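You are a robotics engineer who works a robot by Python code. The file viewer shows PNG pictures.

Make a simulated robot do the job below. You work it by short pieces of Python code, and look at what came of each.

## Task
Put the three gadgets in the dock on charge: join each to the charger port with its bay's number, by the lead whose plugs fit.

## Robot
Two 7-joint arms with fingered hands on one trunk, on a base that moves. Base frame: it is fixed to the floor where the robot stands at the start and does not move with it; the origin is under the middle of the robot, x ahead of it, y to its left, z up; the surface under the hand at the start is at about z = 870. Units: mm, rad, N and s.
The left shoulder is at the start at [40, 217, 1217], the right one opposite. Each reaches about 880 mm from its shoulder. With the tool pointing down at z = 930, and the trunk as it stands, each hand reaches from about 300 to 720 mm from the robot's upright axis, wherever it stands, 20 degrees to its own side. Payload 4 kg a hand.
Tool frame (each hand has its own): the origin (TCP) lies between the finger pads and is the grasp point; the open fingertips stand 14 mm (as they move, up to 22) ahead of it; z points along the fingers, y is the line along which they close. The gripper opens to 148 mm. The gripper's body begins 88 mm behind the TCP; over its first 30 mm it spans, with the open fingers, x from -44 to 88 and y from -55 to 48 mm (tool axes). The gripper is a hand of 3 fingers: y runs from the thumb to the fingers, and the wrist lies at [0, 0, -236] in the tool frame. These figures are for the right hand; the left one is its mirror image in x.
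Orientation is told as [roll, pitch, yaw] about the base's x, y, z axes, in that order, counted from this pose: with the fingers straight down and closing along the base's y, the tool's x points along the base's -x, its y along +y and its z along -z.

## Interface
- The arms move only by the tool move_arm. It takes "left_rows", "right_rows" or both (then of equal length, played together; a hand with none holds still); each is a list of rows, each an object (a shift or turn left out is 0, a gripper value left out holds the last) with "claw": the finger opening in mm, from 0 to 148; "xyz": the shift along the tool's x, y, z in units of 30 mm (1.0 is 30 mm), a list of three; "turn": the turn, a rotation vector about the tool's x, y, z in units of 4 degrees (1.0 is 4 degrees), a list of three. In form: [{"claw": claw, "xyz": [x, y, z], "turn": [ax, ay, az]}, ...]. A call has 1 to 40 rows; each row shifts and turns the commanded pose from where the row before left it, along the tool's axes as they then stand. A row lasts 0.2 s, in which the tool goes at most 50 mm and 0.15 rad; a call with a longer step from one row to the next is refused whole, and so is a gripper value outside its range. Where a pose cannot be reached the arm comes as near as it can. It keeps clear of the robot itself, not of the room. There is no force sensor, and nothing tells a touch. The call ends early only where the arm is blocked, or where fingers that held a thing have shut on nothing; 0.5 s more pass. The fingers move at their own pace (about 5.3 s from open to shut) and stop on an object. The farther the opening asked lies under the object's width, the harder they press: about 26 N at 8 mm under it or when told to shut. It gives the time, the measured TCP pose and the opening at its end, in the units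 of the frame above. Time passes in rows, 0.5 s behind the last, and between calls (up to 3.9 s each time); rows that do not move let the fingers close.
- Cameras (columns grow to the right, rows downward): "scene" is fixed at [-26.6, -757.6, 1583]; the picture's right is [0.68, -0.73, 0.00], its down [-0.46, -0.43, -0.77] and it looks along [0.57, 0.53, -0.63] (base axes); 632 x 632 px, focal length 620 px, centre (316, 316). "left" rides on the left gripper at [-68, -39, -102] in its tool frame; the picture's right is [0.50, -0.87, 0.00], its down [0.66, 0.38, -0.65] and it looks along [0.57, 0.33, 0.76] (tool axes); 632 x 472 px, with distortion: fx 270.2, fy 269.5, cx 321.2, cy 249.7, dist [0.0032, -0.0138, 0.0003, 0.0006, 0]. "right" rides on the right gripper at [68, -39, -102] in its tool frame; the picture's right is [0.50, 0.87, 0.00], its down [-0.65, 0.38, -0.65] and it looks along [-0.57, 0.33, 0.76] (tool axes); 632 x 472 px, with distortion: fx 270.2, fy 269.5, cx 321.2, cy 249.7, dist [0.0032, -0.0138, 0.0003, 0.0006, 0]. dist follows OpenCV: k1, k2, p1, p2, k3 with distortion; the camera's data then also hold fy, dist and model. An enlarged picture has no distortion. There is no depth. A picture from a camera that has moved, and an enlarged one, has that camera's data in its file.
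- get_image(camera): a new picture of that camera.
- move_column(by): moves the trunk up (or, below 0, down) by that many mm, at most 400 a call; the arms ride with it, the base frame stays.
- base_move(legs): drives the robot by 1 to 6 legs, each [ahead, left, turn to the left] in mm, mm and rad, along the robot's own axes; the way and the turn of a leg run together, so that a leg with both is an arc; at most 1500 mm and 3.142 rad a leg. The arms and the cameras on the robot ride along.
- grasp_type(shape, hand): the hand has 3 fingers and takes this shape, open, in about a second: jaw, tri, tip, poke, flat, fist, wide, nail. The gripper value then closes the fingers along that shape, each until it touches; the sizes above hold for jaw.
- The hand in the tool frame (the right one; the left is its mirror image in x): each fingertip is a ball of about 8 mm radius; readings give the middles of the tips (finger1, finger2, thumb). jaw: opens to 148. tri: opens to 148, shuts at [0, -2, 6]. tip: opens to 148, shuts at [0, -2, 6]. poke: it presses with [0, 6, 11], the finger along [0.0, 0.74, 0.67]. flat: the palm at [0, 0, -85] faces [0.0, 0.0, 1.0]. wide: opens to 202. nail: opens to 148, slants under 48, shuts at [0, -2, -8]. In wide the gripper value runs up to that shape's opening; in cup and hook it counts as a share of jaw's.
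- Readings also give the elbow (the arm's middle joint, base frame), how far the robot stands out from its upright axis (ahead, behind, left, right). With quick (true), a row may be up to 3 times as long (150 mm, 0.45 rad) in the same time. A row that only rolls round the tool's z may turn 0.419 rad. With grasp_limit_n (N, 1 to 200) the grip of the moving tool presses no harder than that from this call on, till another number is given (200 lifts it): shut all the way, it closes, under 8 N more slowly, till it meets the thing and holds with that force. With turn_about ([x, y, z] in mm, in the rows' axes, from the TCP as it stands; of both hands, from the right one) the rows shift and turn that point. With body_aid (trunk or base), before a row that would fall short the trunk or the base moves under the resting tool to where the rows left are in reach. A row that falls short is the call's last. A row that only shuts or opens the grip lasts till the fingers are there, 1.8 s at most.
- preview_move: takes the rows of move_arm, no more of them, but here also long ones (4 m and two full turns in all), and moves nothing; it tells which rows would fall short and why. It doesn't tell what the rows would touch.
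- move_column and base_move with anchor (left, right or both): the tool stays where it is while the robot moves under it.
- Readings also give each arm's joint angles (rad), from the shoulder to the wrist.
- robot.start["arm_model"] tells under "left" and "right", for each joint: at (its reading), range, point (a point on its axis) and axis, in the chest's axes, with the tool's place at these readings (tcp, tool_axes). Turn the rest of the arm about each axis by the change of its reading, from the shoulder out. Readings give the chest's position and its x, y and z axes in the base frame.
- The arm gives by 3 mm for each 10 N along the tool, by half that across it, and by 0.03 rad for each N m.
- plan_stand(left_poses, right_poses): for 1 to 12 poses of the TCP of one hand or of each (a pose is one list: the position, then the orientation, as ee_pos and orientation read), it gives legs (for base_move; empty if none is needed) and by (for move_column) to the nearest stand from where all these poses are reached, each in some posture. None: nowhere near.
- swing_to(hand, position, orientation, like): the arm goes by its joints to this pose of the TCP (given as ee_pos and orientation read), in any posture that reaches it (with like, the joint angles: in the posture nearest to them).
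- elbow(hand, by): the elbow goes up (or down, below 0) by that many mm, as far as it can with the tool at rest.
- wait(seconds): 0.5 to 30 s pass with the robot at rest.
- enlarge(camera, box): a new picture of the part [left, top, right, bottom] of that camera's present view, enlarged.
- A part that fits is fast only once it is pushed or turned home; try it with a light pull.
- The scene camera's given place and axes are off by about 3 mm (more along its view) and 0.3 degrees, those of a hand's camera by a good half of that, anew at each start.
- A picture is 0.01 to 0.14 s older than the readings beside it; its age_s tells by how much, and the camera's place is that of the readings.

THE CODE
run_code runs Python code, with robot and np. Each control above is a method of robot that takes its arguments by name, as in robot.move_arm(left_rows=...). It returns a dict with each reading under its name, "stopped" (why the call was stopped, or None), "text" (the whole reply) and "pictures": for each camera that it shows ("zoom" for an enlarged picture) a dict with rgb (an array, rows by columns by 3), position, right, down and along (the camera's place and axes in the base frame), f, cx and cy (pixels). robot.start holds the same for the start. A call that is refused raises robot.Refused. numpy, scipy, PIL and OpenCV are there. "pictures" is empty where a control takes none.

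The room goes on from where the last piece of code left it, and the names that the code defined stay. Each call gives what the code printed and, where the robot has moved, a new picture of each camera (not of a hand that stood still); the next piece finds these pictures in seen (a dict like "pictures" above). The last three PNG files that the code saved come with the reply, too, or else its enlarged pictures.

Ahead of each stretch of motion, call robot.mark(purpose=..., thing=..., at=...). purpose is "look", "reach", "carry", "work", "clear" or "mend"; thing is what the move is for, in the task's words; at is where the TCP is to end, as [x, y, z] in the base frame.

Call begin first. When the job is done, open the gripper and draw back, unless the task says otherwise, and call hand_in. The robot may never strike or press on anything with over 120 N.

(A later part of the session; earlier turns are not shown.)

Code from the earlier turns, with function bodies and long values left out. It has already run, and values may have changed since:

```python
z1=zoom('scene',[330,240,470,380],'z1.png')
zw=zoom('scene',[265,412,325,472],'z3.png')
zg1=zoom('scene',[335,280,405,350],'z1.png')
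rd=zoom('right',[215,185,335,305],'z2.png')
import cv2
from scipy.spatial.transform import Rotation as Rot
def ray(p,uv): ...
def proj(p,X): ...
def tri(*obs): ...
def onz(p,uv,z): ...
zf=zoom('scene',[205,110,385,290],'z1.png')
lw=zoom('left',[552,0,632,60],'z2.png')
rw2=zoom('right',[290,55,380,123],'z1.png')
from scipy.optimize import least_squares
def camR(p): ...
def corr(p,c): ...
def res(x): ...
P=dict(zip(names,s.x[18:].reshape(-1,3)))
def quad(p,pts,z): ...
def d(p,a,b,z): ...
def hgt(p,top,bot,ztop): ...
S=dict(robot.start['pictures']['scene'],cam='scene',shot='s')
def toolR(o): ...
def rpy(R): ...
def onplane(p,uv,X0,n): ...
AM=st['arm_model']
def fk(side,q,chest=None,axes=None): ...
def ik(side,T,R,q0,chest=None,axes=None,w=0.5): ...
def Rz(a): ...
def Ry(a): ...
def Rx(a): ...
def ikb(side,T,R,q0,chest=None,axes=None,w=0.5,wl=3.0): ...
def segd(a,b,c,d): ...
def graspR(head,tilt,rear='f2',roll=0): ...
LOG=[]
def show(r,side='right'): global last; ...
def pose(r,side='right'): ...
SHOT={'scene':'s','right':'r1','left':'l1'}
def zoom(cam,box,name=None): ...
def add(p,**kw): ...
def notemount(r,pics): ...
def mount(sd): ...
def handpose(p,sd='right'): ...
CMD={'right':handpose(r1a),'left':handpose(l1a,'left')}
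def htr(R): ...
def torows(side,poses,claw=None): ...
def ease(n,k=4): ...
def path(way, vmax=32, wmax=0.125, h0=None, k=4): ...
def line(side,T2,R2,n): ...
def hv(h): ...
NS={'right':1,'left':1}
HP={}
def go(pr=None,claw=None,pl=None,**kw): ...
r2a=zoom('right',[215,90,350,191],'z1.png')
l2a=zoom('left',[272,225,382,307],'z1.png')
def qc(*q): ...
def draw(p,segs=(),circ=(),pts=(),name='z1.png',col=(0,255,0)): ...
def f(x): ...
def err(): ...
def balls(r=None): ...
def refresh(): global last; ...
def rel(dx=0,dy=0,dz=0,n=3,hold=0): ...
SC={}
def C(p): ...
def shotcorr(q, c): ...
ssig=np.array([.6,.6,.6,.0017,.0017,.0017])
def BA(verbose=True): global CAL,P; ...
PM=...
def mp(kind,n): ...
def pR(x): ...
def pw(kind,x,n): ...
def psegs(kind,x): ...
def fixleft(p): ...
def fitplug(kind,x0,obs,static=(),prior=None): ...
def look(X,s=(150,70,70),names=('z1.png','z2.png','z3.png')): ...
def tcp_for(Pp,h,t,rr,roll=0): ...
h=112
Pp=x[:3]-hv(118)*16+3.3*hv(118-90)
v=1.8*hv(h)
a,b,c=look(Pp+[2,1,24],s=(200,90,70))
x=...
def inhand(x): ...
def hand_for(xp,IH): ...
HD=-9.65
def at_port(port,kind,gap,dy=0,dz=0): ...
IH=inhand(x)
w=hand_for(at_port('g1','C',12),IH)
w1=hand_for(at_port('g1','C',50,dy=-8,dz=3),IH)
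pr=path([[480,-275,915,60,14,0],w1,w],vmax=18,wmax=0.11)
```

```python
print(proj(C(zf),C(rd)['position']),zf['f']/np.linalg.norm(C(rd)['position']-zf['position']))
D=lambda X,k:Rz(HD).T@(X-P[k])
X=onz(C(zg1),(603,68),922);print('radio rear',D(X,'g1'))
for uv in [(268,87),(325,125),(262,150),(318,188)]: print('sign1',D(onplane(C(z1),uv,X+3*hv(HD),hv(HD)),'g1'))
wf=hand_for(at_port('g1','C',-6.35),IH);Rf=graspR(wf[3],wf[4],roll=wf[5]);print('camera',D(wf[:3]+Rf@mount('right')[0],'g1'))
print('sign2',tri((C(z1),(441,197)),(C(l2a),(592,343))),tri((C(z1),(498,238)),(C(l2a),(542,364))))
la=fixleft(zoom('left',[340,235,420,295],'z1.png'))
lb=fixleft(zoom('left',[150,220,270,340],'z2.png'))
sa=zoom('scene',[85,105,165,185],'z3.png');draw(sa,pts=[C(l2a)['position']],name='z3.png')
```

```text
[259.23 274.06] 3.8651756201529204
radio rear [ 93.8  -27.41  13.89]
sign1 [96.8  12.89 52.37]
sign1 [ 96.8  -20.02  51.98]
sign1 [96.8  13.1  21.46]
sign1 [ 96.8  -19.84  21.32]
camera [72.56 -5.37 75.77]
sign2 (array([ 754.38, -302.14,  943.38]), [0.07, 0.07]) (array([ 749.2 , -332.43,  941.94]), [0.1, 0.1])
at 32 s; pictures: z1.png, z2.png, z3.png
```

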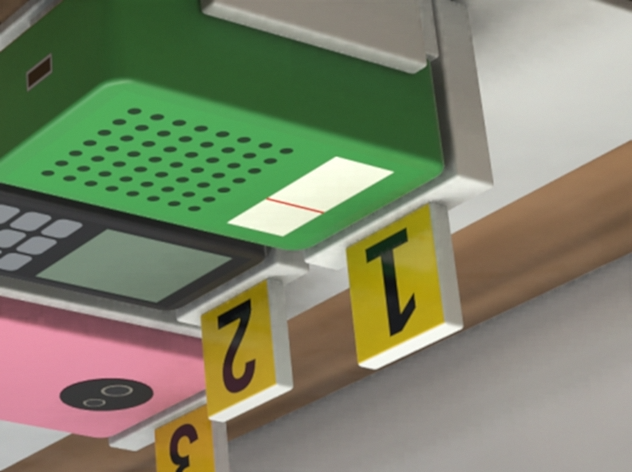

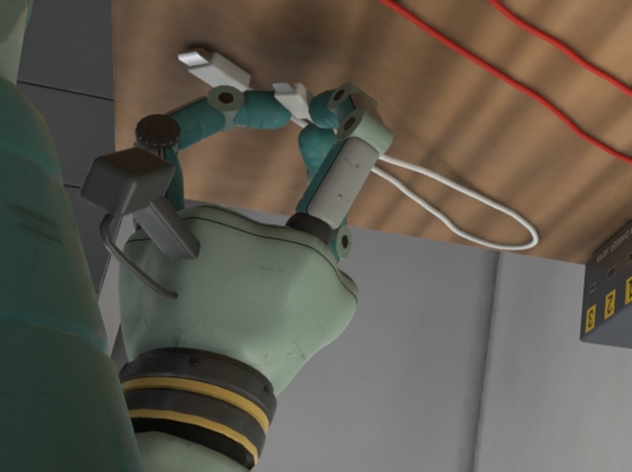

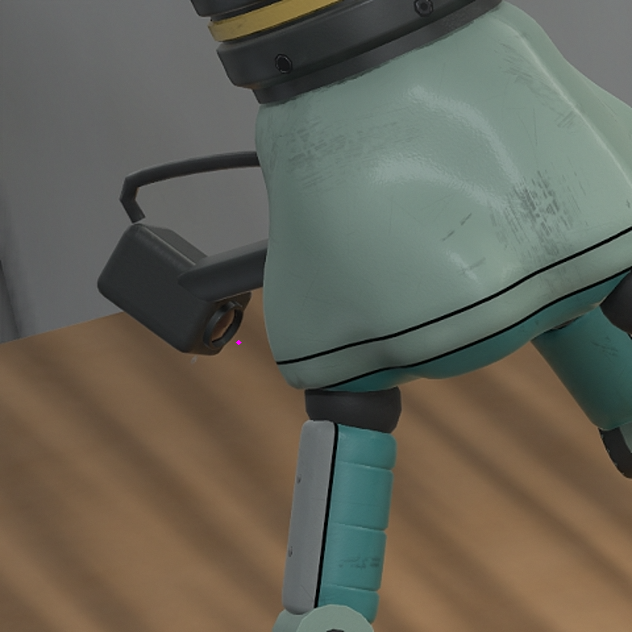

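```python
r=go(pr)
a,b,c=look(P['g1']-hv(HD)*12,s=(220,70,50))
```

```text
stopped None t 37.9
  ee_pos [602.5, -207.6, 907.1]
  orientation [0.115, -0.231, 2.402]
  opening 14.5
  fingertips [[12.7, 6.5, -9.6], [-11.9, 6.9, -9.5], [0.2, -14.9, -8.4]]
  joint angles [-1.141, 2.555, 0.183, 1.26, -0.744, 1.178, -0.953]
  elbow [445.2, -275.7, 1318.5]
 cmd [ 604.48 -209.8   904.99] [-11.44  14.85   0.79] cam-based [ 603.85 -208.22  908.72] [-11.42  14.69   1.02]
at 38 s; pictures: scene, right, z1.png, z2.png, z3.png
```

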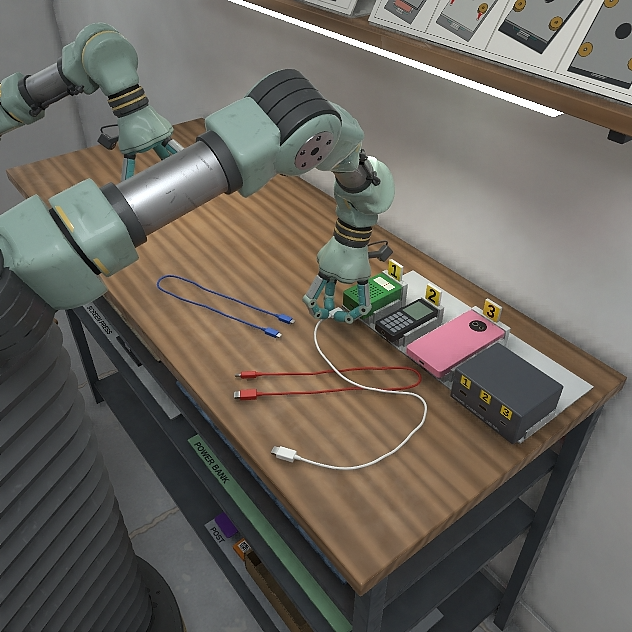

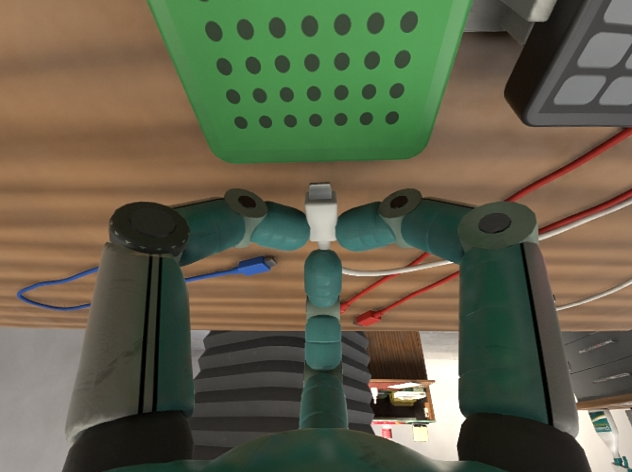

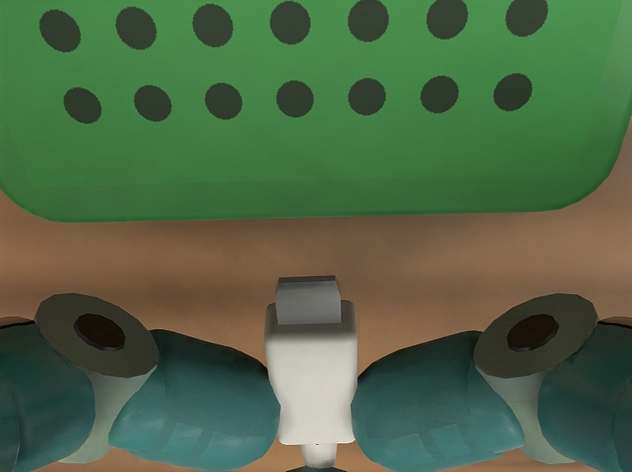

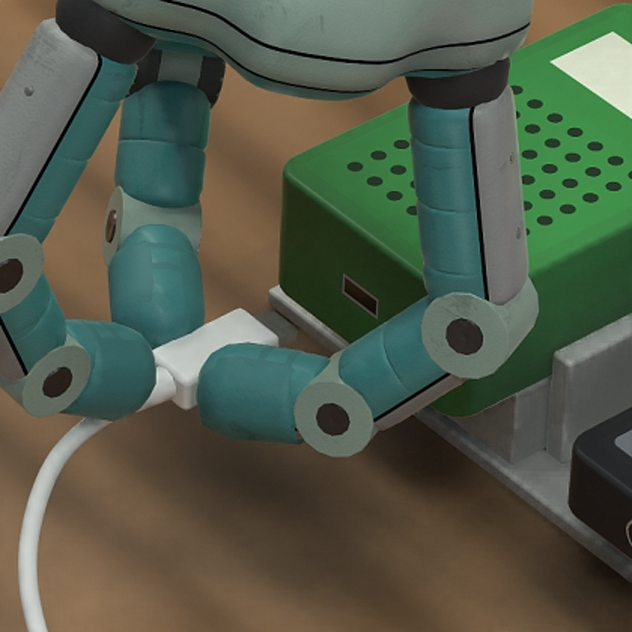

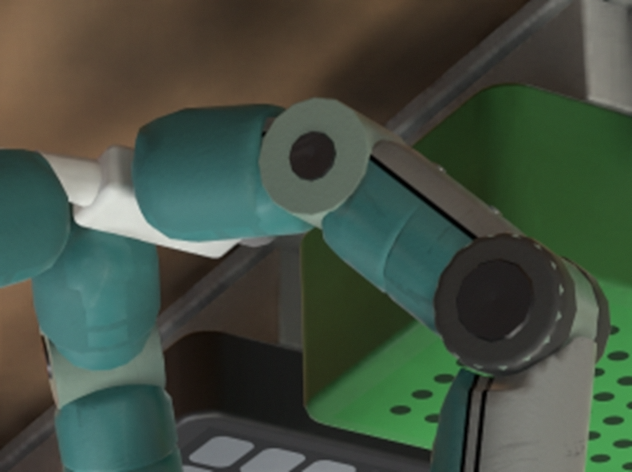

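```python
r9a,s9a,l9a=a,b,c
r9b=zoom('right',[268,172,374,251],'z1.png')
s9b=zoom('scene',[322,292,358,328],'z2.png')
r9c=zoom('right',[180,0,450,202],'z3.png')
from scipy import ndimage as ndi
def blobs(p,mask,amin=30):
    lab,n=ndi.label(mask);out=[]
    for i in range(1,n+1):
        ys,xs=np.nonzero(lab==i)
        if len(xs)>=amin and xs.min()>0 and ys.min()>0 and xs.max()<mask.shape[1]-1 and ys.max()<mask.shape[0]-1: out.append((xs.mean()+.5,ys.mean()+.5,len(xs)))
    return np.array(out)
g=cv2.GaussianBlur(r9c['rgb'],(0,0),1)[...,1]
B=blobs(r9c,g<95,200);print(B)
```

```text
[[ 532.99   56.03 1462.  ]
 [ 456.     59.66 1455.  ]
 [ 379.92   63.28 1454.  ]
 [ 304.53   66.76 1426.  ]
 [ 230.07   70.34 1419.  ]
 [ 156.41   73.74 1407.  ]
 [  83.53   77.16 1394.  ]
 [ 517.28  143.83 1104.  ]
 [ 447.44  146.67 1102.  ]
 [ 378.27  149.58 1098.  ]
 [ 309.91  152.34 1082.  ]
 [ 242.1   155.05 1068.  ]
 [ 175.1   157.8  1058.  ]
 [ 108.68  160.57 1066.  ]
 [ 504.2   216.93  867.  ]
 [ 440.32  219.1   867.  ]
 [ 377.02  221.33  860.  ]
 [ 314.4   223.56  844.  ]
 [ 252.2   225.86  836.  ]
 [ 190.66  228.01  830.  ]
 [ 129.6   230.11  836.  ]
 [ 493.11  279.36  721.  ]
 [ 434.29  281.16  712.  ]
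 [ 375.99  282.94  701.  ]
 [ 318.18  284.76  681.  ]
 [ 260.83  286.58  676.  ]
 [ 204.05  288.34  673.  ]
 [ 147.66  290.09  679.  ]]
at 38 s; pictures: z1.png, z2.png, z3.png
```

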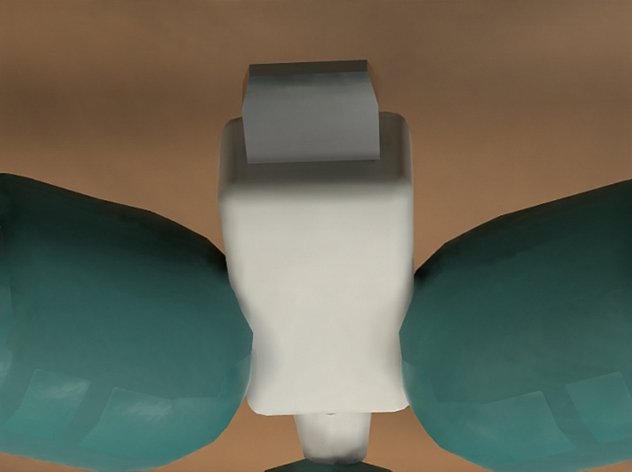

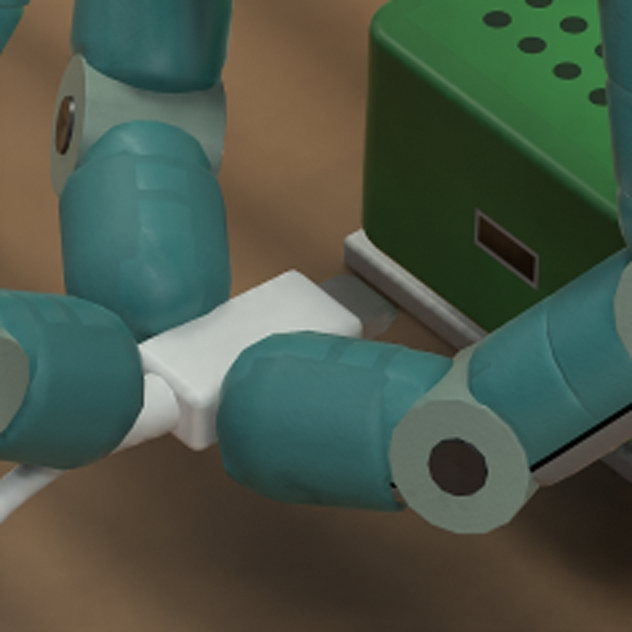

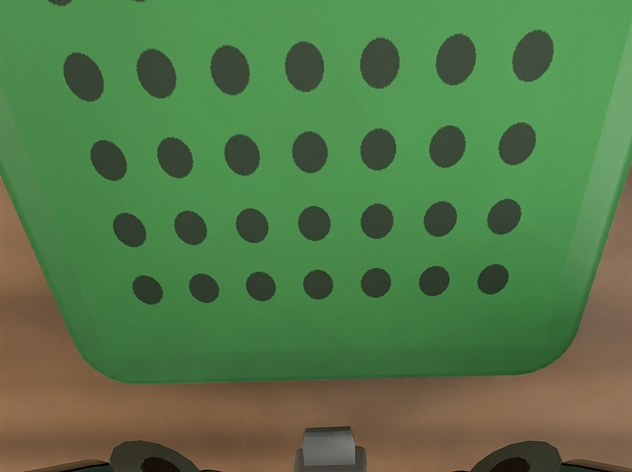

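```python
def snap(p,uv,rad=4):
    im=cv2.GaussianBlur(p['rgb'].astype(np.float32),(0,0),1.0)
    gx=cv2.Sobel(im,cv2.CV_32F,1,0);gy=cv2.Sobel(im,cv2.CV_32F,0,1)
    u,v=int(uv[0]),int(uv[1]);sl=np.s_[max(v-rad,0):v+rad+1,max(u-rad,0):u+rad+1]
    J=np.array([[(gx[sl]**2).sum(),(gx[sl]*gy[sl]).sum()],[(gx[sl]*gy[sl]).sum(),(gy[sl]**2).sum()]])
    n=np.linalg.eigh(J)[1][:,1];t=np.array([-n[1],n[0]]);ss=np.arange(-rad,rad+.01,.1)
    pts=np.array(uv)[None,None]+ss[:,None,None]*n+np.arange(-3,4)[None,:,None]*t-0.5
    G=gx*n[0]+gy*n[1]
    m=np.linalg.norm([ndi.map_coordinates(G[...,k],[pts[...,1],pts[...,0]],order=1,mode='nearest').mean(1) for k in range(3)],axis=0)
    w=np.clip(m-0.7*m.max(),0,None);return np.array(uv)+n*(w@ss)/w.sum()
def raybox(o,d_,half):
    t0=-(o@d_);ts=t0+np.linspace(-25,25,201)
    for it in range(3):
        q=np.abs(o+ts[:,None]*d_)-half;sd=np.linalg.norm(np.maximum(q,0),axis=1)+np.minimum(q.max(1),0)
        i=sd.argmin();h_=ts[1]-ts[0];ts=ts[i]+np.linspace(-h_,h_,41)
    return sd.min()
for m in PM.values(): m['r']=1.3
PM['B']['r']=2.5
def fitplug(kind,x0,obs,static=(),prior=None,sil=(),dims=(),quiet=False):
    shots=sorted({o[0]['shot'] for o in list(obs)+list(static)+list(sil) if o[0]['cam']=='right'})
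    sil=[(p,[snap(p,uv) for uv in pts]) for p,pts in sil];m=PM[kind];ns=6+6*len(shots);d0=np.array([m[k] for k in dims])
    keep={s_:SC[s_].copy() for s_ in shots if s_ in ('r0','r1','r2','r3')}
    def f(x):
        for i,s_ in enumerate(shots): SC[s_]=x[6+6*i:12+6*i]*ssig*(0.1 if s_ in keep else 1)+keep.get(s_,0)
        for k,v in zip(dims,x[ns:]): m[k]=v
        o=[]
        for p,dct in obs:
            q=C(p)
            for n,uv in (dct.items() if isinstance(dct,dict) else dct):
                X=pw(kind,x,n);o.append((proj(q,X)-uv)/np.hypot(1.0,(0.35 if n=='rel' else 0.08 if p['cam']=='right' else 0.2)*p['f']/np.linalg.norm(X-p['position'])))
        Rp=pR(x);c0=pw(kind,x,[-m['L']/2,0,0]);half=np.array([m['L'],m['W'],m['H']])/2-m['r']
        for p,pts in sil:
            q=C(p)
            for uv in pts:
                a_,d_=ray(q,uv);o.append([(raybox(Rp.T@(a_-c0),Rp.T@d_,half)-m['r'])/(0.06 if p['cam']=='right' else 0.12)])
        f.n=sum(len(k) for k in o)
        for p,dct in static:
            q=C(p)
            for n,uv in dct.items(): o.append((proj(q,P[n])-uv)/np.hypot(0.8,0.08*p['f']/np.linalg.norm(P[n]-p['position'])))
        if prior is not None: o.append((x[:6]-x0)/prior)
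        return np.concatenate(o+[x[6:ns],(x[ns:]-d0)/1.0])
    s=least_squares(f,np.r_[x0,np.zeros(6*len(shots)),d0],diff_step=None,x_scale=1.0,jac='3-point');f(s.x)
    print('plug',s.x[:6],'sd',np.sqrt(np.diag(np.linalg.inv(s.jac.T@s.jac)))[:6],'cost',round(s.cost,1),dict(zip(dims,s.x[ns:].round(2))))
    if not quiet: print(' res',s.fun[:f.n].round(1),'shot',s.x[6:ns].round(1))
    return s.x[:6]
x0=fitplug('C',np.array([393.8,-314.5,874.7,125.4,0,0]),
 [(r2a,dict(b1=(553,162),b2=(476,161),f1=(548,100),f2=(481,99))),(zw,dict(b1=(262,153),b2=(253,198),f1=(216,156),f2=(210,194))),(lw,dict(b1=(253,50),b2=(283,78),f1=(215,97),f2=(240,121)))],
 sil=[(r2a,[(458,190),(460,300),(570,185),(566,300),(478,358),(550,358),(470,145),(558,145),(464,354),(561,354)]),(zw,[(300,139),(390,147),(300,236),(380,244),(431,165),(424,230),(254,218),(428,153),(420,243)]),
 (rw2,[(280,331),(330,326),(285,399),(335,395),(250,345),(253,394),(358,332),(362,386)]),(lw,[(248,18),(335,36),(355,12)])],dims=('L','W','H','r','th','fh','tl'),prior=np.array([9,9,9,9,1,.3]))
for i in range(7):
    for j in range(8): P[f'd{i}{j}']=(P['dotA']*(1-i/6)+P['dotB']*i/6)*(1-j/7)+(P['dotD']*(1-i/6)+P['dotC']*i/6)*j/7
def dots(p):
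    B=blobs(p,cv2.GaussianBlur(p['rgb'],(0,0),1)[...,1]<95,200);q=C(p);out={}
    for i in (0,3,6):
        for j in range(8):
            uv=proj(q,P[f'd{i}{j}']);dd=np.linalg.norm(B[:,:2]-uv,axis=1)
            if dd.min()<28: out[f'd{i}{j}']=B[dd.argmin(),:2]
    return out
dt=dots(r9c);print(dt.keys())
x=fitplug('C',at_port('g1','C',12),[(r9b,dict(b1=(380,159),b2=(247,163),f1=(368,70),f2=(249,75))),(s9b,dict(f2=(346,276),f1=(396,311),b2=(319,284)))],
  sil=[(r9b,[(219,190),(225,245),(413,190),(413,250),(275,414),(385,411),(232,120),(392,112)]),(s9b,[(250,292),(275,279),(190,444),(206,447),(330,297),(345,309),(160,335)]),(l9a,[(175,249),(205,255),(120,146)])],static=[(r9c,dt)])
def report(kind,x,port): print('tip-port (ahead,left,up)',D(pw(kind,x,'tip'),port),'yaw',round(x[3]-HD,2),'pitch(down+)',round(x[4],2),'roll',round(x[5],2))
report('C',x,'g1')
for p,nm in ((r9b,'z1.png'),(s9b,'z2.png'),(l9a,'z3.png')): draw(p,segs=psegs('C',x),pts=[P['g1'],P['dotA'],P['dotB']],name=nm)
print(np.degrees(np.arctan2(*(P['dotD']+P['dotC']-P['dotA']-P['dotB'])[1::-1])))
```

```text
plug [ 393.85 -314.66  874.62  125.29    0.2    -0.05] sd [0.04 0.05 0.1  0.13 0.41 0.27] cost 9.2 {'L': np.float64(23.99), 'W': np.float64(12.52), 'H': np.float64(8.23), 'r': np.float64(1.72), 'th': np.float64(2.35), 'fh': np.float64(1.13), 'tl': np.float64(6.47)}
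 res [-1.   0.   0.2  0.9  0.1 -0.4  0.1  0.4  1.   0.6  0.6  0.8  1.2 -0.2 -0.3  0.3  0.1 -1.1  0.1 -1.  -0.2  0.6  0.2  0.   0.1 -0.   0.2  0.3  0.2
 -0.3  0.1 -0.3  0.1  0.3  0.1 -0.3 -0.2  0.   0.1  1.  -0.2  0.5  0.7 -0.2 -0.4 -0.5 -0.2 -0.2 -0.9 -0.2 -1.2  0.3  0.4  0.4] shot [ 0.2  0.6  0.2  0.6 -0.2  0.  -0.5 -0.6  0.  -0.1  0.1  0. ]
dict_keys(['d00', 'd01', 'd02', 'd30', 'd31', 'd32', 'd60', 'd61', 'd62', 'd63'])
plug [ 626.58 -212.04  909.65   -9.19    0.88    1.57] sd [0.07 0.05 0.05 0.24 0.19 0.53] cost 53.8 {}
 res [-0.4 -1.7  0.7 -0.7 -0.4  0.5  0.1  0.7  4.2  0.1  0.3 -0.7 -6.   3.3 -0.5 -0.7 -0.  -0.5 -0.7  0.6  0.5 -1.  -0.3 -0.2 -0.2  0.  -0.1  0.1 -1.3
 -1.6 -1.4 -1.2] shot [-3.5 -0.6 -2.4 -0.3 -1.1 -1. ]
tip-port (ahead,left,up) [-18.27   0.7    1.44] yaw 0.46 pitch(down+) 0.88 roll 1.57
-9.634951461173372
at 38 s; pictures: z1.png, z2.png, z3.png
```

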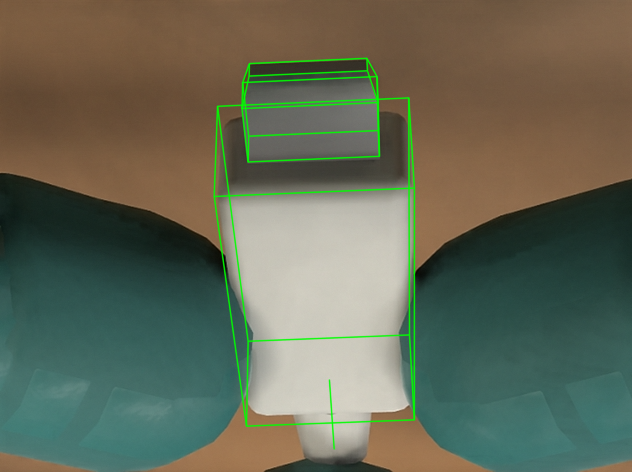

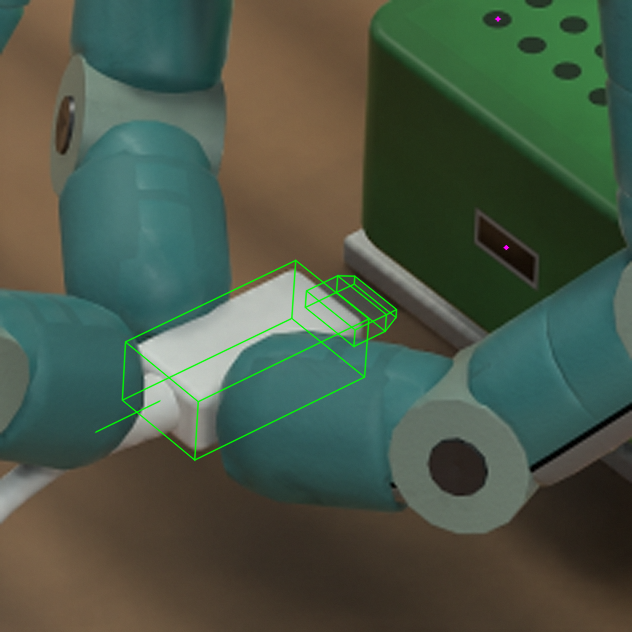

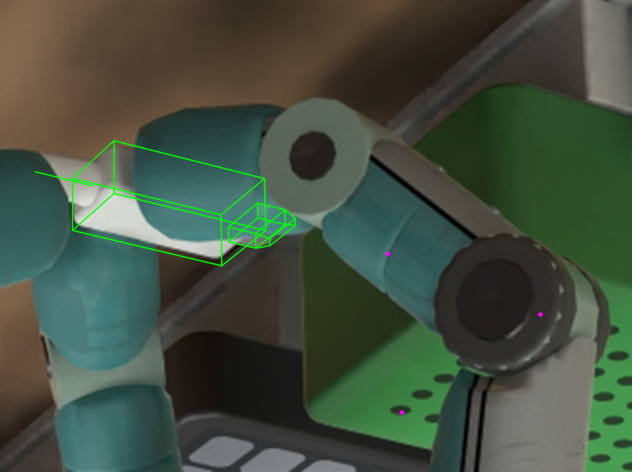

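```python
ZT=870.6
x=fitplug('C',x,[(r9b,dict(b1=(380,159),b2=(247,163),f1=(368,70),f2=(249,75))),(s9b,dict(f1=(396,311)))],
  sil=[(r9b,[(219,190),(225,245),(413,190),(413,250),(275,414),(385,411),(232,120),(392,112)]),(s9b,[(250,292),(275,279),(190,444),(206,447),(330,297),(345,309),(160,335)]),(l9a,[(175,249),(205,255),(120,146)])],static=[(r9c,dt)],quiet=True)
report('C',x,'g1')
def incam(x,p):
    q=C(p);R=camR(q);return R.T@(x[:3]-q['position']),R.T@pR(x)
def fromcam(IC,p):
    q=C(p);R=camR(q);return np.r_[q['position']+R@IC[0],Rot.from_matrix(R@IC[1]).as_euler('ZYX',degrees=True)]
IC=incam(x,r9b)
EW=np.array([-2.2,2.0,1.6])
def inhand(x):
    T,R=CMD['right'];return R.T@(x[:3]-T-EW),R.T@pR(x)
def hand_for(xp,IH):
    R=pR(xp)@IH[1].T;return np.r_[xp[:3]-R@IH[0]-EW,htr(R)]
IH=inhand(x)
pr=path([hand_for(at_port('g1','C',2),IH)],vmax=5,k=3)
r=go(pr)
ra=zoom('right',[180,40,450,260],'z1.png');sa=zoom('scene',[327,288,363,324],'z2.png');la=fixleft(zoom('left',[305,228,355,265],'z3.png'))
```

```text
plug [ 626.51 -212.02  909.61   -9.1     1.03    1.14] sd [0.07 0.06 0.06 0.25 0.2  0.55] cost 20.2 {}
tip-port (ahead,left,up) [-18.35   0.72   1.38] yaw 0.55 pitch(down+) 1.03 roll 1.14
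stopped None t 38.4
  ee_pos [603.0, -208.1, 907.4]
  orientation [0.115, -0.231, 2.404]
  opening 14.5
  fingertips [[12.7, 6.5, -9.6], [-11.9, 6.9, -9.5], [0.2, -14.9, -8.4]]
  joint angles [-1.141, 2.555, 0.185, 1.257, -0.745, 1.18, -0.955]
  elbow [446.2, -278.9, 1318.3]
 cmd [ 620.57 -213.02  903.06] [-12.26  13.77  -0.33] cam-based [ 604.26 -208.62  908.88] [-11.39  14.68   0.98]
at 38 s; pictures: scene, z1.png, z2.png, z3.png
```

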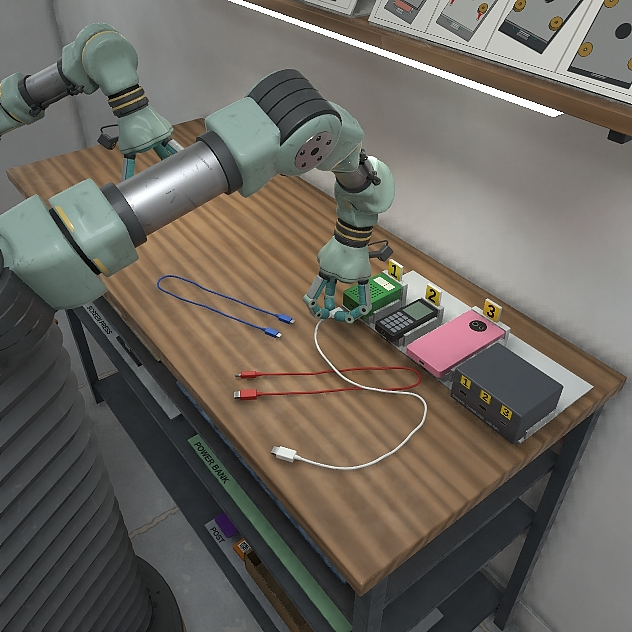

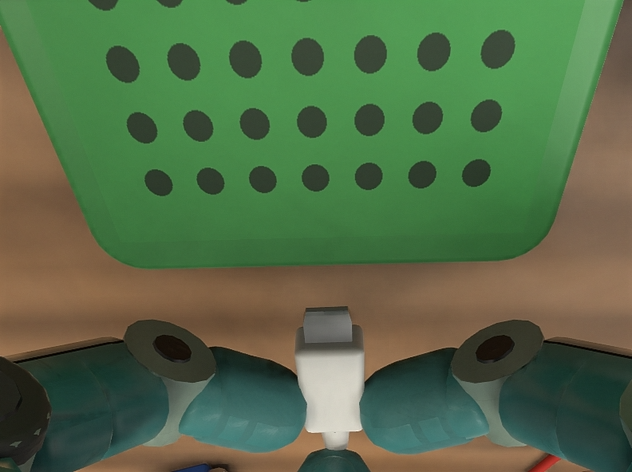

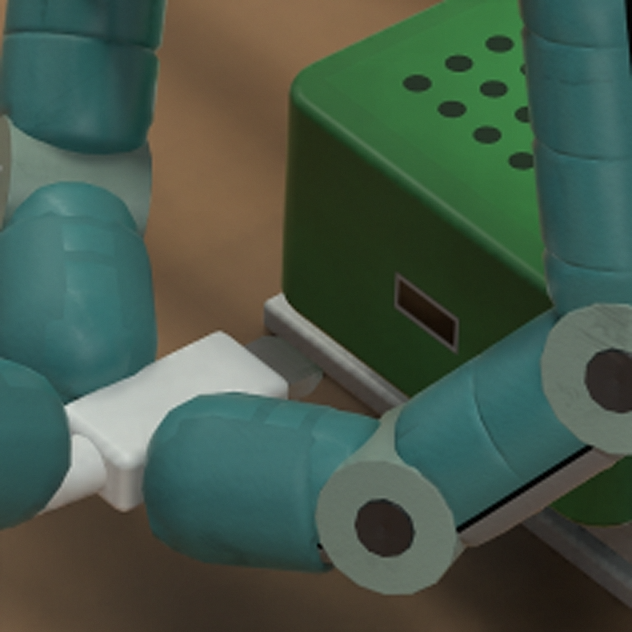

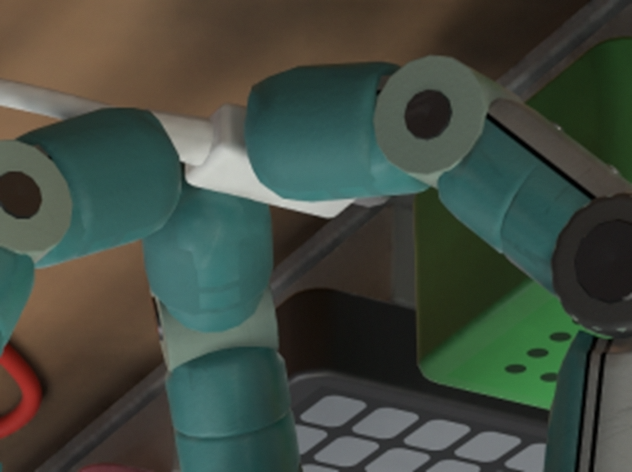

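```python
print(r['text']);print(len(pr),[p[0] for p in pr])
print(LOG[-2]['text'])
```

```text
clock: 38.4
left_ee_pos: [512.5, 74.6, 1074.4]
left_orientation: [0.2, 0.328, 2.445]
left_opening: 147.6
left_shape: jaw
left_fingertips: [[-71.1, 40.9, 6.8], [71.7, 40.5, 6.1], [-0.1, -81.9, 5.8]]
left_joint angles: [1.449, 0.066, -1.093, 1.396, -2.332, 2.014, 1.101]
left_elbow: [297.9, 338.3, 1184.8]
right_ee_pos: [603.0, -208.1, 907.4]
right_orientation: [0.115, -0.231, 2.404]
right_opening: 14.5
right_shape: nail
right_fingertips: [[12.7, 6.5, -9.6], [-11.9, 6.9, -9.5], [0.2, -14.9, -8.4]]
right_joint angles: [-1.141, 2.555, 0.185, 1.257, -0.745, 1.18, -0.955]
right_elbow: [446.2, -278.9, 1318.3]
right hand out of reach, approached as far as the arm can: row 2 (row 2: joint 1, 2 at its end (1 is at the shoulder); short by 4.0 mm and 0.0 rad)
right joints allow a turn about the tool's z of: [3.84, -2.094]
trunk travel left (down, up): [-387.0, 118.0]
robot x, y, heading: [-9.7, 1.0, 0.353]
stands out: [619.0, 276.0, 285.0, 498.0]
chest position: [-3.6, -1.0, 1215.9]
chest axes: [[0.9385, 0.3452, -0.0052], [-0.3452, 0.9385, 0.0017], [0.0055, 0.0002, 1.0]]
6 [array([ 605.82, -210.06,  904.83]), array([ 608.5 , -210.6 ,  904.51]), array([ 612.53, -211.41,  904.02]), array([ 616.55, -212.22,  903.54]), array([ 619.23, -212.75,  903.22]), array([ 620.57, -213.02,  903.06])]
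clock: 37.9
left_ee_pos: [512.4, 74.4, 1074.5]
left_orientation: [0.2, 0.328, 2.445]
left_opening: 147.6
left_shape: jaw
left_fingertips: [[-71.1, 40.9, 6.8], [71.7, 40.5, 6.1], [-0.1, -81.9, 5.8]]
left_joint angles: [1.449, 0.066, -1.093, 1.396, -2.332, 2.014, 1.101]
left_elbow: [298.9, 335.6, 1187.7]
right_ee_pos: [602.5, -207.6, 907.1]
right_orientation: [0.115, -0.231, 2.402]
right_opening: 14.5
right_shape: nail
right_fingertips: [[12.7, 6.5, -9.6], [-11.9, 6.9, -9.5], [0.2, -14.9, -8.4]]
right_joint angles: [-1.141, 2.555, 0.183, 1.26, -0.744, 1.178, -0.953]
right_elbow: [445.2, -275.7, 1318.5]
right joints allow a turn about the tool's z of: [3.84, -1.92]
trunk travel left (down, up): [-387.0, 118.0]
robot x, y, heading: [-9.7, 1.0, 0.353]
stands out: [619.0, 276.0, 285.0, 498.0]
chest position: [-3.6, -1.1, 1215.9]
chest axes: [[0.9385, 0.3451, -0.0052], [-0.3451, 0.9386, 0.0018], [0.0055, 0.0001, 1.0]]
at 38 s; pictures: none, as the robot has not moved
```

```python
CMD['right']=(np.array([604.48,-209.8,904.99])+[0.45,-0.45,0.2],graspR(-11.41,14.84,roll=0.76))
def margin(q):
    rg=np.array(AM['right']['range']);return np.minimum(q-rg[:,0],rg[:,1]-q)
def trystand(dx,dy,dz,tn,targets,q0=None):
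    Z=Rz(np.degrees(tn));b0=np.r_[last['robot x, y, heading'][:2],0]
    ch=Z@(np.array(last['chest position'])-b0)+b0+[dx,dy,dz];ax=(Z@np.array(last['chest axes']).T).T
    q=np.array(last['right_joint angles'] if q0 is None else q0);w0=np.r_[CMD['right'][0],htr(CMD['right'][1])]
    print('stand',dx,dy,dz,tn)
    for nm,w in targets:
        w=np.array(w,float)
        for s_ in (.25,.5,.75,1,1):
            v=w0+(w-w0)*s_;q,e=ikb('right',v[:3],graspR(v[3],v[4],roll=v[5]),q,ch,ax)
        w0=w;print(' ',nm,q,round(e,1),'margin',margin(q).min().round(2),margin(q).argmin()+1,fk('right',q,ch,ax)[2][3].round())
xa=onz(C(S),(287,454),877);print(xa)
tg=[('g1',[632,-215,903,-12,14,0]),('wA',[372,-362,880,115,14,0]),('c1',[585,-471,905,-10,5,0]),('rB',[440,-196,885,138,16,0]),('g2',[615,-294,900,-10,16,0]),('c3',[572,-546,905,-10,5,0]),('b1',[570,-112,875,-77,14,0])]
for o in [(0,0,-100,0),(0,0,-160,0),(0,0,-80,.12)]: trystand(*o,tg)
print(robot.preview_move(right_rows=torows('right',path([tg[0][1]],vmax=5)))['text'])
```

```text
[ 357.5  -345.54  877.  ]
stand 0 0 -100 0
  g1 [-1.11  2.45  0.53  1.07 -1.21  1.64 -0.99] 0.0 margin 0.04 1 [ 435. -305. 1222.]
  wA [-0.06  2.21 -0.55  2.5  -2.12  1.03 -2.03] 0.0 margin 0.01 4 [ 244. -461. 1320.]
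  c1 [-0.71  2.08  0.04  1.13 -1.27  1.47 -1.35] 0.0 margin 0.45 1 [ 344. -440. 1234.]
  rB [-0.81  2.23  0.54  2.44 -2.17  1.44 -2.14] 0.0 margin 0.08 4 [ 376. -389. 1260.]
  g2 [-1.05  2.35  0.38  1.06 -1.19  1.68 -1.19] 0.0 margin 0.1 1 [ 420. -342. 1224.]
  c3 [-0.75  2.02  0.01  0.89 -1.25  1.57 -1.62] 0.0 margin 0.4 1 [ 340. -454. 1212.]
  b1 [-0.98  2.37  0.54  1.67 -1.16  0.99  0.78] 0.0 margin 0.17 1 [ 413. -337. 1246.]
stand 0 0 -160 0
  g1 [-1.04  2.43  0.61  1.03 -1.36  1.85 -1.05] 0.0 margin 0.11 1 [ 426. -311. 1182.]
  wA [ 0.27  2.16 -0.51  2.48 -1.95  1.37 -2.37] 0.0 margin 0.03 4 [ 187. -492. 1248.]
  c1 [-0.6   2.09  0.09  1.09 -1.41  1.68 -1.42] 0.0 margin 0.48 2 [ 333. -442. 1192.]
  rB [-0.62  2.22  0.57  2.42 -1.99  1.52 -2.3 ] 0.0 margin 0.1 4 [ 347. -400. 1233.]
  g2 [-0.97  2.33  0.47  1.03 -1.36  1.89 -1.25] 0.0 margin 0.18 1 [ 409. -349. 1183.]
  c3 [-0.65  2.    0.16  0.84 -1.53  1.83 -1.69] 0.0 margin 0.5 1 [ 329. -459. 1163.]
  b1 [-0.9   2.32  0.64  1.66 -1.24  1.21  0.76] 0.0 margin 0.24 2 [ 398. -353. 1201.]
stand 0 0 -80 0.12
  g1 [-0.99  2.31  0.33  1.21 -1.13  1.49 -0.92] 0.0 margin 0.16 1 [ 448. -306. 1251.]
  wA [ 0.04  2.24 -0.88  2.51 -2.24  0.88 -1.9 ] 6.0 margin 0.0 4 [ 273. -438. 1345.]
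  c1 [-0.37  1.93 -0.25  1.21 -1.38  1.46 -1.3 ] 0.0 margin 0.64 2 [ 345. -450. 1239.]
  rB [-0.64  2.22  0.19  2.51 -2.24  1.26 -1.95] 0.6 margin 0.0 4 [ 398. -359. 1299.]
  g2 [-0.91  2.24  0.14  1.19 -1.1   1.52 -1.15] 0.0 margin 0.24 1 [ 432. -339. 1253.]
  c3 [-0.39  1.9  -0.37  0.97 -1.27  1.5  -1.59] 0.0 margin 0.66 2 [ 344. -455. 1227.]
  b1 [-0.86  2.25  0.33  1.77 -1.14  0.87  0.82] 0.0 margin 0.29 1 [ 429. -332. 1270.]
right hand would fall short: row 3, 5, 7 (row 3: joint 1, 2 at its end (1 is at the shoulder); short by 5.0 mm and 0.0 rad; another posture of the arm reaches the last pose; with body_aid the robot looks for a place from which the rows are in reach)
right fingertips at the last pose, as now bent (base frame): [[638.0, -227.0, 913.0], [620.0, -211.0, 918.0], [643.0, -202.0, 912.0]]
at 38 s; pictures: scene
```

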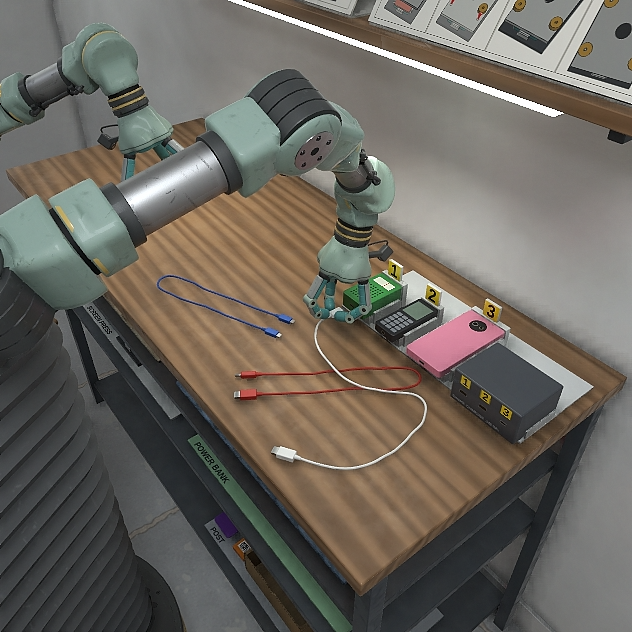

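```python
robot.mark(purpose='carry',thing="white lead's small plug",at=[621,-213,903])
def after(r):
    show(r);pics=dict(r['pictures'])
    for sd in ('right','left'):
        NS[sd]+=1;SHOT[sd]=sd[0]+str(NS[sd])
    if 'right' not in pics: pics['right']=robot.get_image(camera='right')['pictures']['right']
    notemount(r,pics);HP['right']=handpose(pics['right']);HP['pic']=pics['right']
    print(' cmd',CMD['right'][0],htr(CMD['right'][1]),'cam-based',HP['right'][0],htr(HP['right'][1]),'err',err())
    for ln in r['text'].split('\n'):
        if not ln.startswith(('clock','left_','right_','trunk travel','robot x','stands out','chest','right joints allow','left joints allow')): print('!!',ln)
    return r
def go(pr=None,claw=None,pl=None,**kw):
    args=dict(kw)
    if pr is not None: args['right_rows']=torows('right',pr,claw)
    if pl is not None: args['left_rows']=torows('left',pl)
    t=robot.preview_move(**{k:v for k,v in args.items() if k.endswith('rows')})['text']
    if not t.startswith('every row'): raise RuntimeError(t)
    r=robot.move_arm(**args)
    if pr is not None: CMD['right']=pr[-1]
    if pl is not None: CMD['left']=pl[-1]
    return after(r)
r=after(robot.move_column(by=-110,anchor='both'));print(r['text'])
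ra=zoom('right',[180,40,450,260],'z1.png');sa=zoom('scene',[322,292,358,328],'z2.png');la=zoom('left',[272,225,392,315],'z3.png')
```

```text
stopped None t 40.7
  ee_pos [602.9, -206.5, 908.1]
  orientation [0.115, -0.231, 2.402]
  opening 14.4
  fingertips [[11.4, 7.3, -9.3], [-11.4, 5.7, -8.2], [0.2, -14.9, -8.4]]
  joint angles [-0.916, 2.553, 0.175, 1.279, -0.855, 1.426, -0.993]
  elbow [417.6, -288.6, 1272.1]
 cmd [ 604.93 -210.25  905.19] [-11.41  14.84   0.76] cam-based [ 604.48 -206.69  908.51] [-11.54  14.6    0.87] err [-0.45  3.56  3.32]
clock: 40.7
left_ee_pos: [512.6, 75.4, 1075.6]
left_orientation: [0.2, 0.328, 2.445]
left_opening: 147.6
left_shape: jaw
left_fingertips: [[-71.1, 40.9, 6.8], [71.7, 40.5, 6.1], [-0.1, -81.9, 5.8]]
left_joint angles: [1.674, 0.024, -1.054, 1.237, -2.251, 2.152, 1.009]
left_elbow: [297.5, 324.2, 1163.3]
right_ee_pos: [602.9, -206.5, 908.1]
right_orientation: [0.115, -0.231, 2.402]
right_opening: 14.4
right_shape: nail
right_fingertips: [[11.4, 7.3, -9.3], [-11.4, 5.7, -8.2], [0.2, -14.9, -8.4]]
right_joint angles: [-0.916, 2.553, 0.175, 1.279, -0.855, 1.426, -0.993]
right_elbow: [417.6, -288.6, 1272.1]
trunk travel left (down, up): [-277.0, 228.0]
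robot x, y, heading: [-9.7, 1.0, 0.353]
stands out: [620.0, 276.0, 282.0, 498.0]
chest position: [-3.4, -1.2, 1107.8]
chest axes: [[0.9385, 0.3451, -0.0051], [-0.3451, 0.9385, 0.0017], [0.0054, 0.0001, 1.0]]
at 41 s; pictures: scene, z1.png, z2.png, z3.png
```

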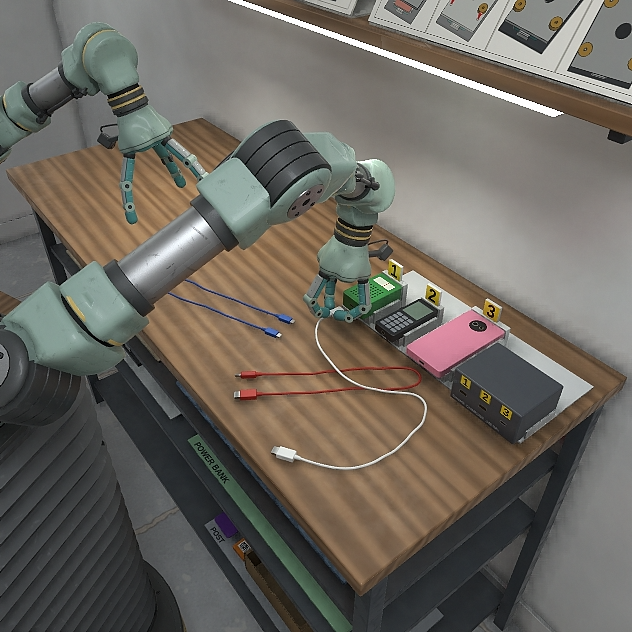

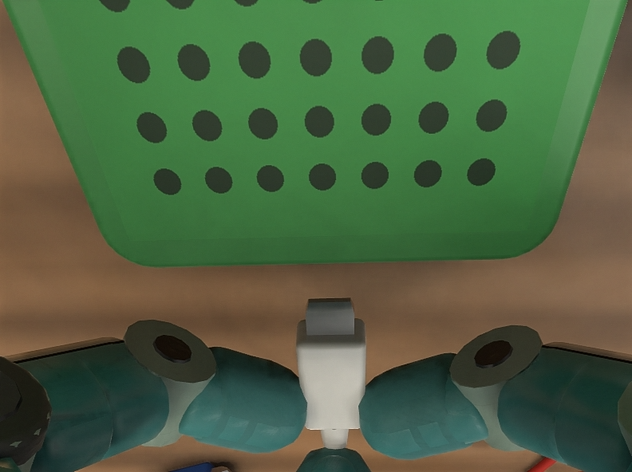

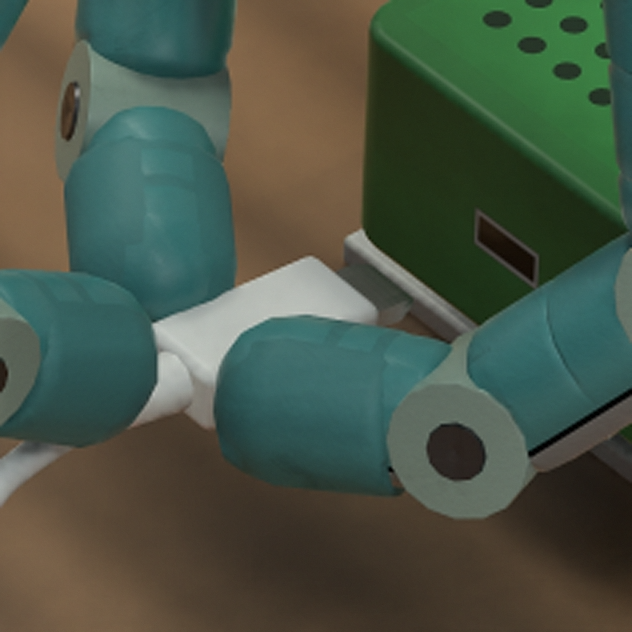

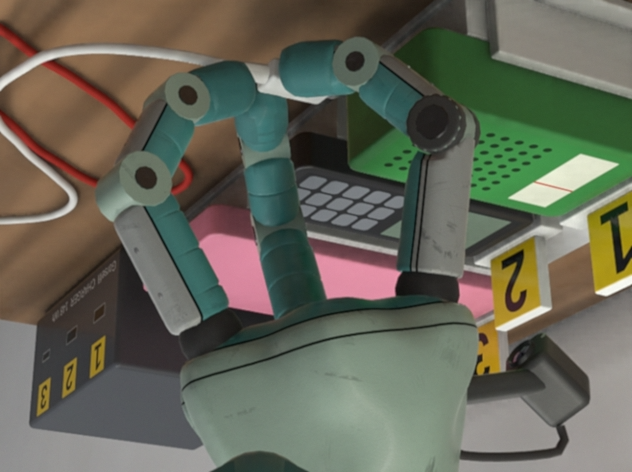

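```python
LS=['l2']
def fixleft(p):
    for k in ('position','right','down','along'): p[k]=l2a[k]
    p['shot']=LS[0];return p
def track(im0,uv,im1,uv1=None,hw=14,sr=14):
    u,v=int(uv[0]),int(uv[1]);u1,v1=(u,v) if uv1 is None else (int(uv1[0]),int(uv1[1]))
    if min(u1,v1)<hw+sr or u1+hw+sr>=im1.shape[1] or v1+hw+sr>=im1.shape[0]: return None,0
    m=cv2.matchTemplate(im1[v1-hw-sr:v1+hw+sr+1,u1-hw-sr:u1+hw+sr+1],im0[v-hw:v+hw+1,u-hw:u+hw+1],cv2.TM_CCOEFF_NORMED)
    j,i=np.unravel_index(m.argmax(),m.shape)
    if min(i,j)==0 or max(i,j)==2*sr: return None,0
    pb=lambda a,b,c:0.5*(a-c)/(a-2*b+c)
    return np.array(uv)+[u1-u+i-sr+pb(*m[j,i-1:i+2]),v1-v+j-sr+pb(*m[j-1:j+2,i])],m.max()
LREF={n:(proj(C(l2a),P[n]),P[n].copy()) for n in ('c1','c2','c3','lab1','lab2','lab3','dotA','dotB','dotC','dotD','g1','g2','g3')}
for n,uv,z in [('s2',(562,312),927),('s3',(522,398),922),('wall',(540,62),905),('dial',(560,222),923),('key',(310,228),909)]: LREF[n]=(np.array(uv,float),onz(C(l2a),uv,z))
def leftcal(skip=()):
    p=zoom('left',[272,225,382,307]);base=SC[LS[0]].copy();LS[0]='L'+SHOT['left'];fixleft(p);ob=[]
    for n,(uv,X) in LREF.items():
        if n in skip: continue
        w,sc=track(l2a['rgb'],uv,p['rgb'])
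        if sc>0.88: ob.append((n,w,X))
    def f(c):
        SC[LS[0]]=base+c*ssig*2;q=C(p);return np.concatenate([c]+[(proj(q,X)-w)/0.3 for n,w,X in ob])
    s=least_squares(f,np.zeros(6),loss='soft_l1');f(s.x);print('leftcal',[o[0] for o in ob],s.x,round(s.cost,1))
leftcal()
ra2=zoom('right',[268,172,374,251],'z1.png');la=fixleft(zoom('left',[308,228,348,258],'z2.png'))
```

```text
leftcal ['c1', 'c2', 'c3', 'lab1', 'lab2', 'lab3', 'dotC', 'dotD', 's2', 'wall', 'dial'] [-0.12 -0.18  0.92 -0.04 -0.4  -0.04] 1.4
at 41 s; pictures: z1.png, z2.png
```

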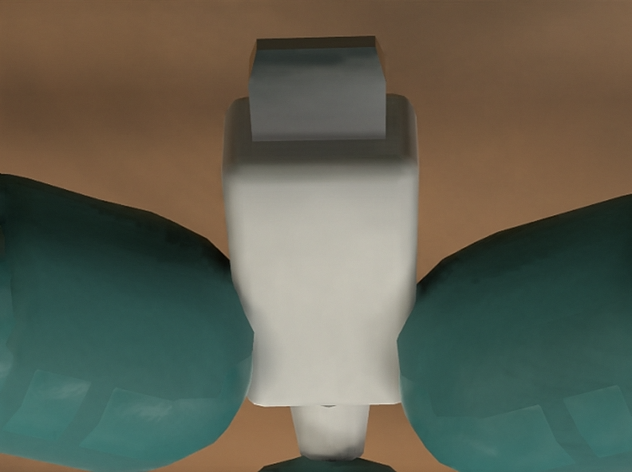

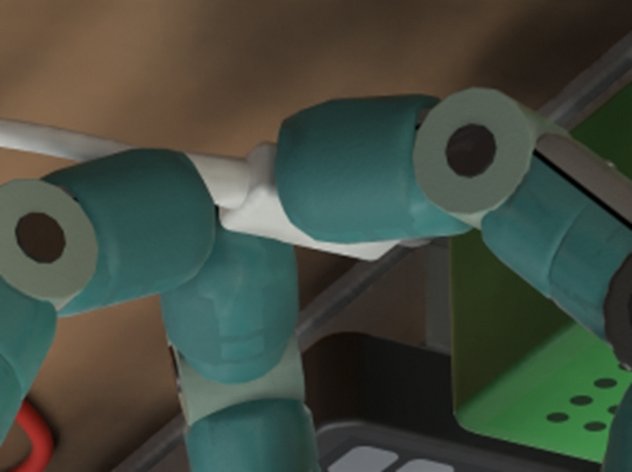

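```python
dt=dots(ra);print(list(dt))
x=fitplug('C',x,[(ra2,dict(b1=(386,138),b2=(253,140),f1=(376,47),f2=(257,49))),(sa,dict(f1=(412,299)))],
  sil=[(ra2,[(223,170),(229,240),(419,170),(416,260),(275,406),(385,403),(236,99),(397,94)]),(sa,[(260,279),(295,263),(345,284),(362,297),(175,317),(203,427)]),(la,[(320,248),(360,257),(265,143),(250,233)])],static=[(ra,dt)])
report('C',x,'g1')
print([pR(x).T@(b_+SC[SHOT['right']][:3]-x[:3]) for b_ in balls()])
IC=incam(x,ra2);IH=inhand(x)
print(hand_for(at_port('g1','C',2),IH))
```

```text
['d00', 'd01', 'd30', 'd31', 'd32', 'd60', 'd61', 'd62']
plug [ 628.81 -212.42  910.32  -10.53    2.86    1.04] sd [0.07 0.06 0.06 0.23 0.2  0.53] cost 15.1 {}
 res [-0.1 -0.8  0.3 -0.3  0.4  0.1  0.3  0.5  0.5  0.1 -1.1 -1.1 -0.  -1.5  0.2  0.2  0.4 -0.2 -0.1  0.2  0.   0.2 -1.3 -0.5 -0.1 -0.  -1.1 -1. ] shot [-3.  -2.6 -0.3 -0.1 -0.7 -0.4]
tip-port (ahead,left,up) [-16.02   0.55   1.89] yaw -0.88 pitch(down+) 2.86 roll 1.04
[array([-18.75, -12.92,   3.91]), array([-37.25,   0.25,   6.65]), array([-17.05,  11.87,   2.68])]
[ 618.77 -213.76  901.68  -10.74   11.97   -0.25]
at 41 s; pictures: none, as the robot has not moved
```

```python
r=go(path([hand_for(at_port('g1','C',2),IH)],vmax=5,k=3))
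ra=zoom('right',[180,40,450,260],'z1.png');sa=zoom('scene',[327,288,363,324],'z2.png');leftcal();la=fixleft(zoom('left',[315,228,355,258],'z3.png'))
```

```text
stopped None t 42.2
  ee_pos [616.8, -212.1, 904.5]
  orientation [0.103, -0.176, 2.414]
  opening 14.3
  fingertips [[11.4, 7.3, -9.3], [-11.4, 5.7, -8.2], [0.2, -14.9, -8.4]]
  joint angles [-0.949, 2.492, 0.311, 1.26, -1.031, 1.447, -0.913]
  elbow [416.1, -305.5, 1257.2]
 cmd [ 618.77 -213.76  901.68] [-10.74  11.97  -0.25] cam-based [ 616.48 -213.03  904.96] [-11.08  11.71  -0.05] err [-2.29  0.73  3.28]
leftcal ['c1', 'c2', 'c3', 'lab1', 'lab2', 'lab3', 'dotD', 's2', 'wall', 'dial'] [-0.25  0.2  -0.08  0.18  0.08  0.15] 0.8
at 42 s; pictures: scene, right, z1.png, z2.png, z3.png
```

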